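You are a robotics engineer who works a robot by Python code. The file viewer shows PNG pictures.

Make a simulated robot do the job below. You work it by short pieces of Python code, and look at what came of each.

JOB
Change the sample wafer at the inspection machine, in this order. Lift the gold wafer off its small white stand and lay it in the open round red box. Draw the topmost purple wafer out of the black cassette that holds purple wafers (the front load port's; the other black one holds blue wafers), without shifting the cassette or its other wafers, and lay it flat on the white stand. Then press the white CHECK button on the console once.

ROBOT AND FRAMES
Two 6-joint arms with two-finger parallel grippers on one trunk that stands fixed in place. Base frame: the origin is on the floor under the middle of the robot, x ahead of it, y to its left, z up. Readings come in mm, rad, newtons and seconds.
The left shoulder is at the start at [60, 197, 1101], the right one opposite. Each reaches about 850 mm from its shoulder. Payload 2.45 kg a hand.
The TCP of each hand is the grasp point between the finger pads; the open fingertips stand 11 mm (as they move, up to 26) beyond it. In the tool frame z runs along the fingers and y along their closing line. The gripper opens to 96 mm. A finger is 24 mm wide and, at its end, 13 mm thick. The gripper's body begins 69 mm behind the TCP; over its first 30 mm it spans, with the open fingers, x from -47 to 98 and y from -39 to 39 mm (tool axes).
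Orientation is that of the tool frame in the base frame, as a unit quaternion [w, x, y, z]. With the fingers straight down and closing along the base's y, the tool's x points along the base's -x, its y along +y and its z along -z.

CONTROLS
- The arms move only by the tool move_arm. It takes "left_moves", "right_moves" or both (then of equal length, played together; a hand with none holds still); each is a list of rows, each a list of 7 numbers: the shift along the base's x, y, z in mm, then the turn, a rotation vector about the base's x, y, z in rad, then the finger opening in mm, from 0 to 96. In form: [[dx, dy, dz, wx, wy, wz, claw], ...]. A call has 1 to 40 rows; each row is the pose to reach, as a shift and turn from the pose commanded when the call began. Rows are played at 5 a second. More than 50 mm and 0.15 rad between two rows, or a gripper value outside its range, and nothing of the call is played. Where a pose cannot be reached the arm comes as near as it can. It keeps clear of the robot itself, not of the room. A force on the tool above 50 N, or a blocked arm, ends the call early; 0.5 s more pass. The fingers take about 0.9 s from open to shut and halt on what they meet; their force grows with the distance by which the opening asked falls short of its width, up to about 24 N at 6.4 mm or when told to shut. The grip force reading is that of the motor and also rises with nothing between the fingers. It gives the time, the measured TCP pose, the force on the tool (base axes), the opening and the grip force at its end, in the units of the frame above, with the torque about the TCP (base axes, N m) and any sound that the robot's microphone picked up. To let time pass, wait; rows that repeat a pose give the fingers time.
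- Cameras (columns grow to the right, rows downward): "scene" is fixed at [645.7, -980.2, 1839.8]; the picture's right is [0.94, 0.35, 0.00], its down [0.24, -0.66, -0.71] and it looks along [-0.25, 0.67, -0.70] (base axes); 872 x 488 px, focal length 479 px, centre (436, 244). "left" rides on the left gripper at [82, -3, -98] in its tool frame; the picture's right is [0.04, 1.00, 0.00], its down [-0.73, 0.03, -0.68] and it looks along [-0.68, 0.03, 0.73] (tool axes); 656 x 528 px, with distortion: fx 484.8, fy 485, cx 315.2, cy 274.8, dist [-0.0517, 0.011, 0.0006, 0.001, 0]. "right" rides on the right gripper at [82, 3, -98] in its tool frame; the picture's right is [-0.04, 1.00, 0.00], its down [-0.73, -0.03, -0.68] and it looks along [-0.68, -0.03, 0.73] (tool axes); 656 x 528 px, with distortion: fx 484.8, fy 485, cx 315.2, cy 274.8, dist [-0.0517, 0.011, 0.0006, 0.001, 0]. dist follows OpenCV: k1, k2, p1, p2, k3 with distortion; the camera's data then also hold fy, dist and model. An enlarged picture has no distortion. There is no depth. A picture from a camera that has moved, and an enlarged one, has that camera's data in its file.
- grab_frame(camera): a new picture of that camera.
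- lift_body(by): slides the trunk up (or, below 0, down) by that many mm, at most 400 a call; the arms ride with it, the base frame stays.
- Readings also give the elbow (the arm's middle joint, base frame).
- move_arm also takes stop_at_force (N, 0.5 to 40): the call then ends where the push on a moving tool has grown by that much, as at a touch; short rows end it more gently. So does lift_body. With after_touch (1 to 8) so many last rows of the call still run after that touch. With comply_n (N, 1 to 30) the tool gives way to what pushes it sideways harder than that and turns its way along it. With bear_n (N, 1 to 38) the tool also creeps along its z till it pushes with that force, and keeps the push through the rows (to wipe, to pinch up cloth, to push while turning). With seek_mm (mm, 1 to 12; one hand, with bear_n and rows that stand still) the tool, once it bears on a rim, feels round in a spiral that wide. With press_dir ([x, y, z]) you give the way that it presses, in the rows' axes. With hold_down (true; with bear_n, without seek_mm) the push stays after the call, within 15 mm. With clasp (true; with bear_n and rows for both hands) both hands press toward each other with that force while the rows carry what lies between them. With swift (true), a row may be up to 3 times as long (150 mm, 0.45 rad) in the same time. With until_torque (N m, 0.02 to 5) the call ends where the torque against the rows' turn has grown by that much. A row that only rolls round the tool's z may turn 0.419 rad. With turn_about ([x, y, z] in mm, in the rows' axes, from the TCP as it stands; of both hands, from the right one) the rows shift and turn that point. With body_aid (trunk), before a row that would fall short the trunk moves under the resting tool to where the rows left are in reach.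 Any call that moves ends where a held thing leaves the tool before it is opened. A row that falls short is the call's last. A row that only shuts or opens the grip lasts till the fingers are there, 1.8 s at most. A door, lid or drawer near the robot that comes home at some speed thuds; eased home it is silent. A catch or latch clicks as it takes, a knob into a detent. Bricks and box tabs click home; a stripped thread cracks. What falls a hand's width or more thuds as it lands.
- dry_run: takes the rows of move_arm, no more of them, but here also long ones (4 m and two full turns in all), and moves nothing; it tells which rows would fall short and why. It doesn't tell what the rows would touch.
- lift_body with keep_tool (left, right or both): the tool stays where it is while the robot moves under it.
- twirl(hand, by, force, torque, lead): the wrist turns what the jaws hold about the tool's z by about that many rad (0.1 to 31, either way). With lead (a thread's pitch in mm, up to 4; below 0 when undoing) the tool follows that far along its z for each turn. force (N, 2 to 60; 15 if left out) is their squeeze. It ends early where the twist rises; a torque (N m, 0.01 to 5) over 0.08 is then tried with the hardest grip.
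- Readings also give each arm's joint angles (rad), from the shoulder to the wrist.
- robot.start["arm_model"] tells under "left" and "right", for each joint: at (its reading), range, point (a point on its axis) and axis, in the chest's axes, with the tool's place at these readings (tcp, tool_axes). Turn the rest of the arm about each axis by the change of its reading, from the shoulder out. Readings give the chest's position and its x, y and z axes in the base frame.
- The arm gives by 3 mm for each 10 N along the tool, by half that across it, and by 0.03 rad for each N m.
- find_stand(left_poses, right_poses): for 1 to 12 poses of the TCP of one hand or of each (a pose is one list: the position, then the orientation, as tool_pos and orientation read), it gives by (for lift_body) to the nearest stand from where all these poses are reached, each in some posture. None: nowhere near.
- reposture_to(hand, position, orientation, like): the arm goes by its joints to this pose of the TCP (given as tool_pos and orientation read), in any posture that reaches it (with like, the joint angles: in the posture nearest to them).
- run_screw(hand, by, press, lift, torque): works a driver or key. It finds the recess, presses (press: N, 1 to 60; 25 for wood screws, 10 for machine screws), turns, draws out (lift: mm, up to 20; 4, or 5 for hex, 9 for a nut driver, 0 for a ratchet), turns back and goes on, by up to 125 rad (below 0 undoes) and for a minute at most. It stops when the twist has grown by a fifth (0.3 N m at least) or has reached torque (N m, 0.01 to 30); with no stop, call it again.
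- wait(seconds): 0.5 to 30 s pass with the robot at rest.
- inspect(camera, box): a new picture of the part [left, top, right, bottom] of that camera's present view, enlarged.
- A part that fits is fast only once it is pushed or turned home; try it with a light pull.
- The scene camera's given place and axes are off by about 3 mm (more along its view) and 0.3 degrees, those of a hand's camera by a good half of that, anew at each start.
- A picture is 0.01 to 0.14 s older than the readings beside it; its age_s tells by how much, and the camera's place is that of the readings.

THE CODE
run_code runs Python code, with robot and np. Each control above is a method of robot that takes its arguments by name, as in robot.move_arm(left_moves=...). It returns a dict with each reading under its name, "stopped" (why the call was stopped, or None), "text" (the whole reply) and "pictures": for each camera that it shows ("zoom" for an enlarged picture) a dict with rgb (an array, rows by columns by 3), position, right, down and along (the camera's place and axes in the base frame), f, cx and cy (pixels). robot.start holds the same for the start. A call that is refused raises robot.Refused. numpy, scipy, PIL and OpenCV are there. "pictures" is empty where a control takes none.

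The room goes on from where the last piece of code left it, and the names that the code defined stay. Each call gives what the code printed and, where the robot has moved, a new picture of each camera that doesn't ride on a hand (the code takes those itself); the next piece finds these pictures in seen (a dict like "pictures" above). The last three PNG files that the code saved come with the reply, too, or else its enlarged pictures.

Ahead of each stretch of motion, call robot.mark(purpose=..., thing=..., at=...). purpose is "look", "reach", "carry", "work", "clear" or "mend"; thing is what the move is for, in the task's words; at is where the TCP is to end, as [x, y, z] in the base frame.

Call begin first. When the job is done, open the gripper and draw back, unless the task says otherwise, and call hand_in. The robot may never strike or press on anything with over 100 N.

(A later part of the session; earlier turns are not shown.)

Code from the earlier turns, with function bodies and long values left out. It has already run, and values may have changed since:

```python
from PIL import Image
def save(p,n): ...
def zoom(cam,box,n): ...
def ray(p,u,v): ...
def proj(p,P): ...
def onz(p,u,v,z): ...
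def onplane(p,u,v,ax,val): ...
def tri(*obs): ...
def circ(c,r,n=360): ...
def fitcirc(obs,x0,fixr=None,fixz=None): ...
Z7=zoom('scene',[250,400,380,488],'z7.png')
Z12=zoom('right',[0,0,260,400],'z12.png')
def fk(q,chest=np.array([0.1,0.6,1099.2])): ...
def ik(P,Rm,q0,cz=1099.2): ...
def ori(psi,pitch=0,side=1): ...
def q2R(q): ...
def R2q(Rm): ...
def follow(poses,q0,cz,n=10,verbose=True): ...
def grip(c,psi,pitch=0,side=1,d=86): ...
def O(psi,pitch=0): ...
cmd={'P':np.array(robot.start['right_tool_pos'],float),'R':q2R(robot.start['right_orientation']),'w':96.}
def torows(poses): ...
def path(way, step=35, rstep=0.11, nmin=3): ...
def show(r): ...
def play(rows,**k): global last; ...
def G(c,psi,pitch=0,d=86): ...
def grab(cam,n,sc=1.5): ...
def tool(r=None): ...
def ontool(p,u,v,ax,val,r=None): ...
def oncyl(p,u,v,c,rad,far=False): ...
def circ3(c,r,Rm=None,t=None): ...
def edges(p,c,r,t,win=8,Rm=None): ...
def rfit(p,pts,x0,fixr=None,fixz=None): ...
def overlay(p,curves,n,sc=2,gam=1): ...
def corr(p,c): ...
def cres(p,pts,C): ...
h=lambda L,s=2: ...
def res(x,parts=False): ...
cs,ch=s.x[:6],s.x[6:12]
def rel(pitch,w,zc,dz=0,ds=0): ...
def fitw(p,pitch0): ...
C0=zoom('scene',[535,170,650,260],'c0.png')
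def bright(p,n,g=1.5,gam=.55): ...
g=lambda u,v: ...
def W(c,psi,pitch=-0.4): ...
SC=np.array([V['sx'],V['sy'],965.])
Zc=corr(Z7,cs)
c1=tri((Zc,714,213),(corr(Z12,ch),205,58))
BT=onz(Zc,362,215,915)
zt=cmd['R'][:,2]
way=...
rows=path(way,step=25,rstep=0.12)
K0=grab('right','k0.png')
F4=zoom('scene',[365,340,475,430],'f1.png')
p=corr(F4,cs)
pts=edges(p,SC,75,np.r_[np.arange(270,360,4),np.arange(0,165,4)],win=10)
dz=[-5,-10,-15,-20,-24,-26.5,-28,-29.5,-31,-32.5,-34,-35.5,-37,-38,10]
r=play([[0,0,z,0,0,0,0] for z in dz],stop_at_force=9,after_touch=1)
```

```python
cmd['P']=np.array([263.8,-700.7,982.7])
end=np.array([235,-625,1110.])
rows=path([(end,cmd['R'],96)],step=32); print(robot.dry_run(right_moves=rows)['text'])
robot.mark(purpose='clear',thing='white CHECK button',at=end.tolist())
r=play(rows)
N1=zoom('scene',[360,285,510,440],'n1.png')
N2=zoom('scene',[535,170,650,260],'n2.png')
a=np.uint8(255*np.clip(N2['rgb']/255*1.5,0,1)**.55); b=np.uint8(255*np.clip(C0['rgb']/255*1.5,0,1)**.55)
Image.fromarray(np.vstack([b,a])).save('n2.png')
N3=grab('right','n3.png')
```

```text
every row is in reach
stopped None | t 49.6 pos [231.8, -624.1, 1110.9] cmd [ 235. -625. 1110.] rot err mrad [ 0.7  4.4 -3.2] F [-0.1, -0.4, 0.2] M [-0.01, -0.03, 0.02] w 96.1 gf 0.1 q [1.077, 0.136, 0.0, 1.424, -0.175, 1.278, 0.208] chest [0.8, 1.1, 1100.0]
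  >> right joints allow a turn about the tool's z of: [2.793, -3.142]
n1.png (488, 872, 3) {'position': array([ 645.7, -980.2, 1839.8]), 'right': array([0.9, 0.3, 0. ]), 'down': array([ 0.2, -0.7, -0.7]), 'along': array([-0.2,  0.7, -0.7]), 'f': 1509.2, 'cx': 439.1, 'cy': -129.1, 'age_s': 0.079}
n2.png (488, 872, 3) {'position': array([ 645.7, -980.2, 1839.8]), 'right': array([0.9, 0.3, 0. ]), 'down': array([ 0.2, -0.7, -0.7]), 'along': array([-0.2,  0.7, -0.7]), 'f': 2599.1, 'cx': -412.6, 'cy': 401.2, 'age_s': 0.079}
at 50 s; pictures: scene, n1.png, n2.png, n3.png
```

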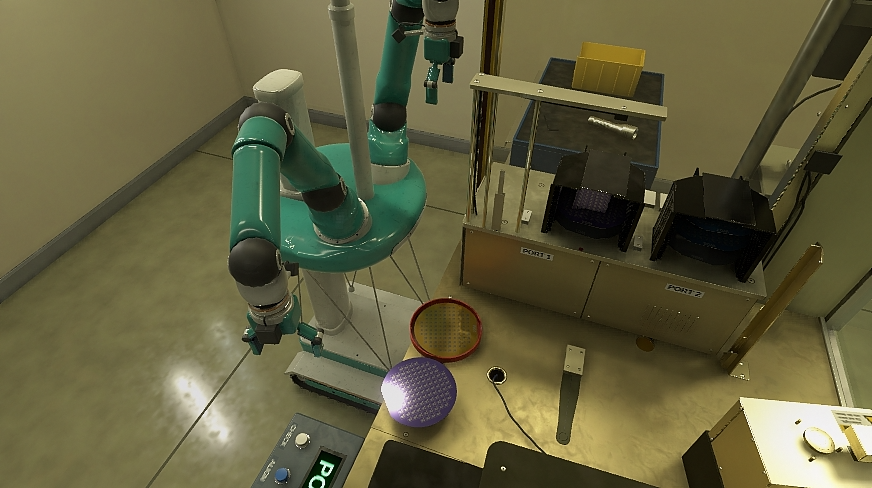

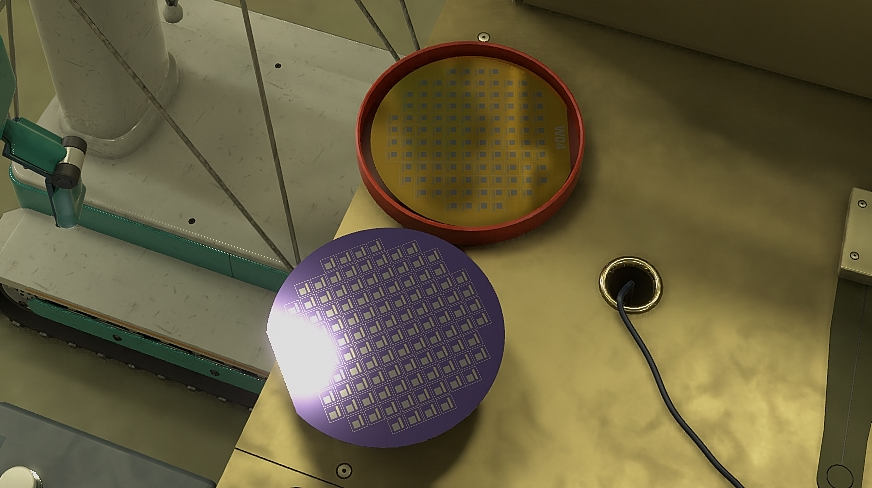

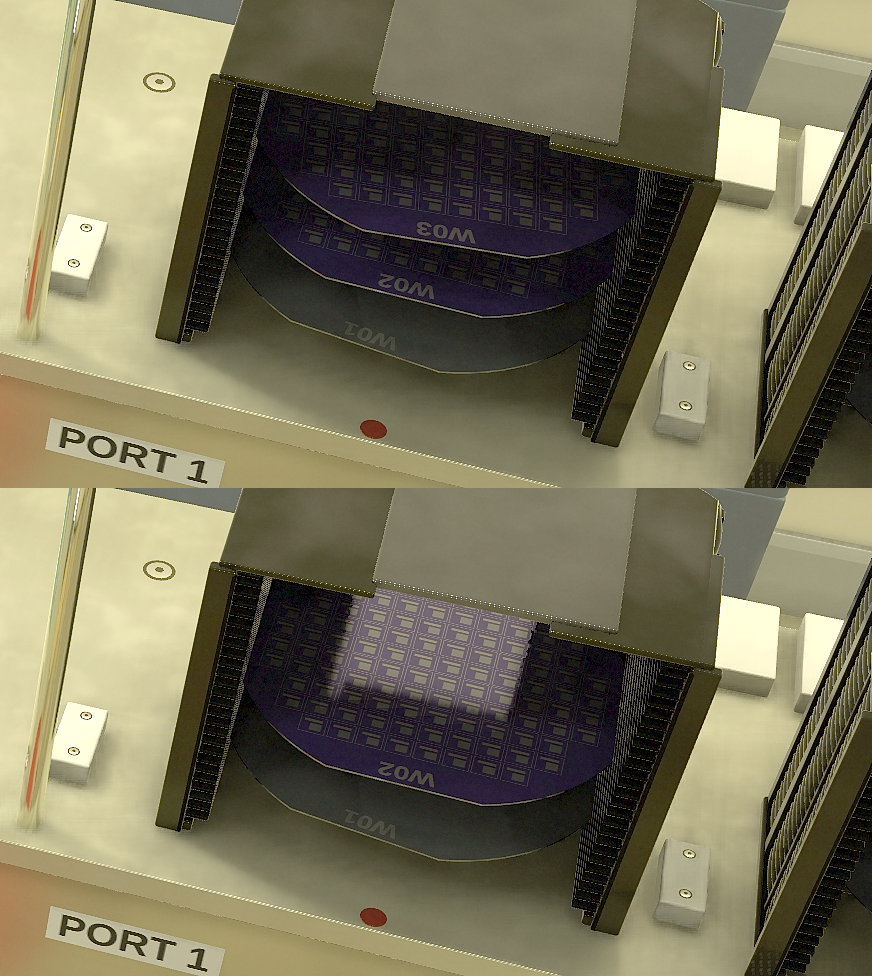

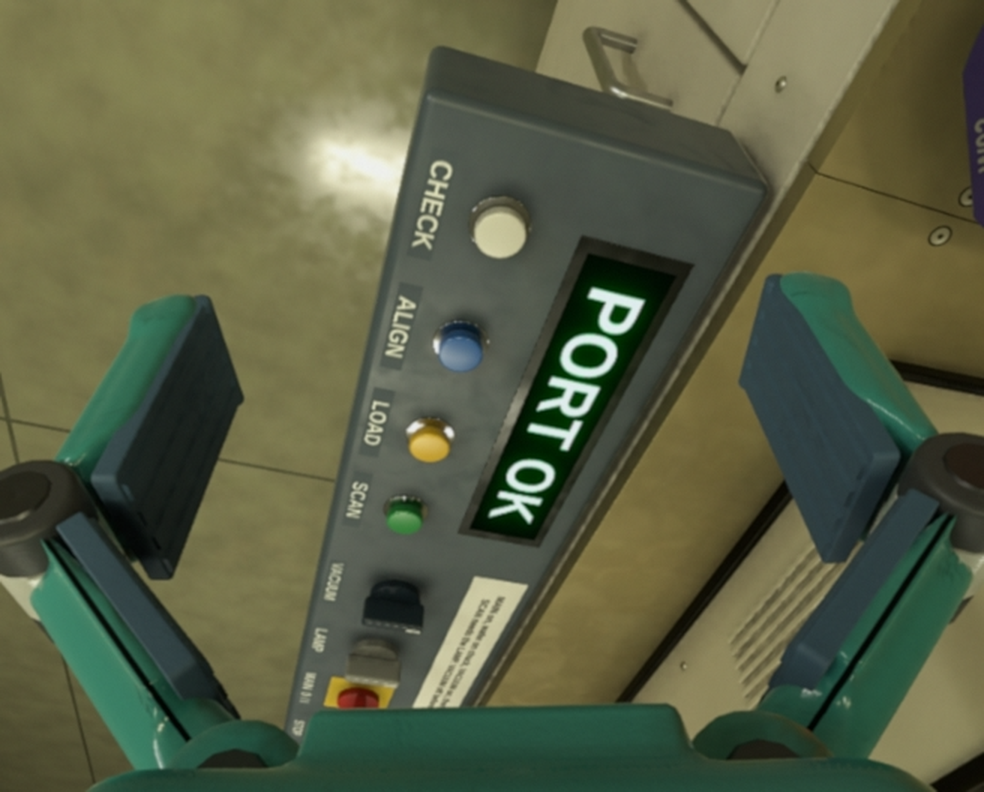

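Request:
hand_in()

```text
Handed in.
```

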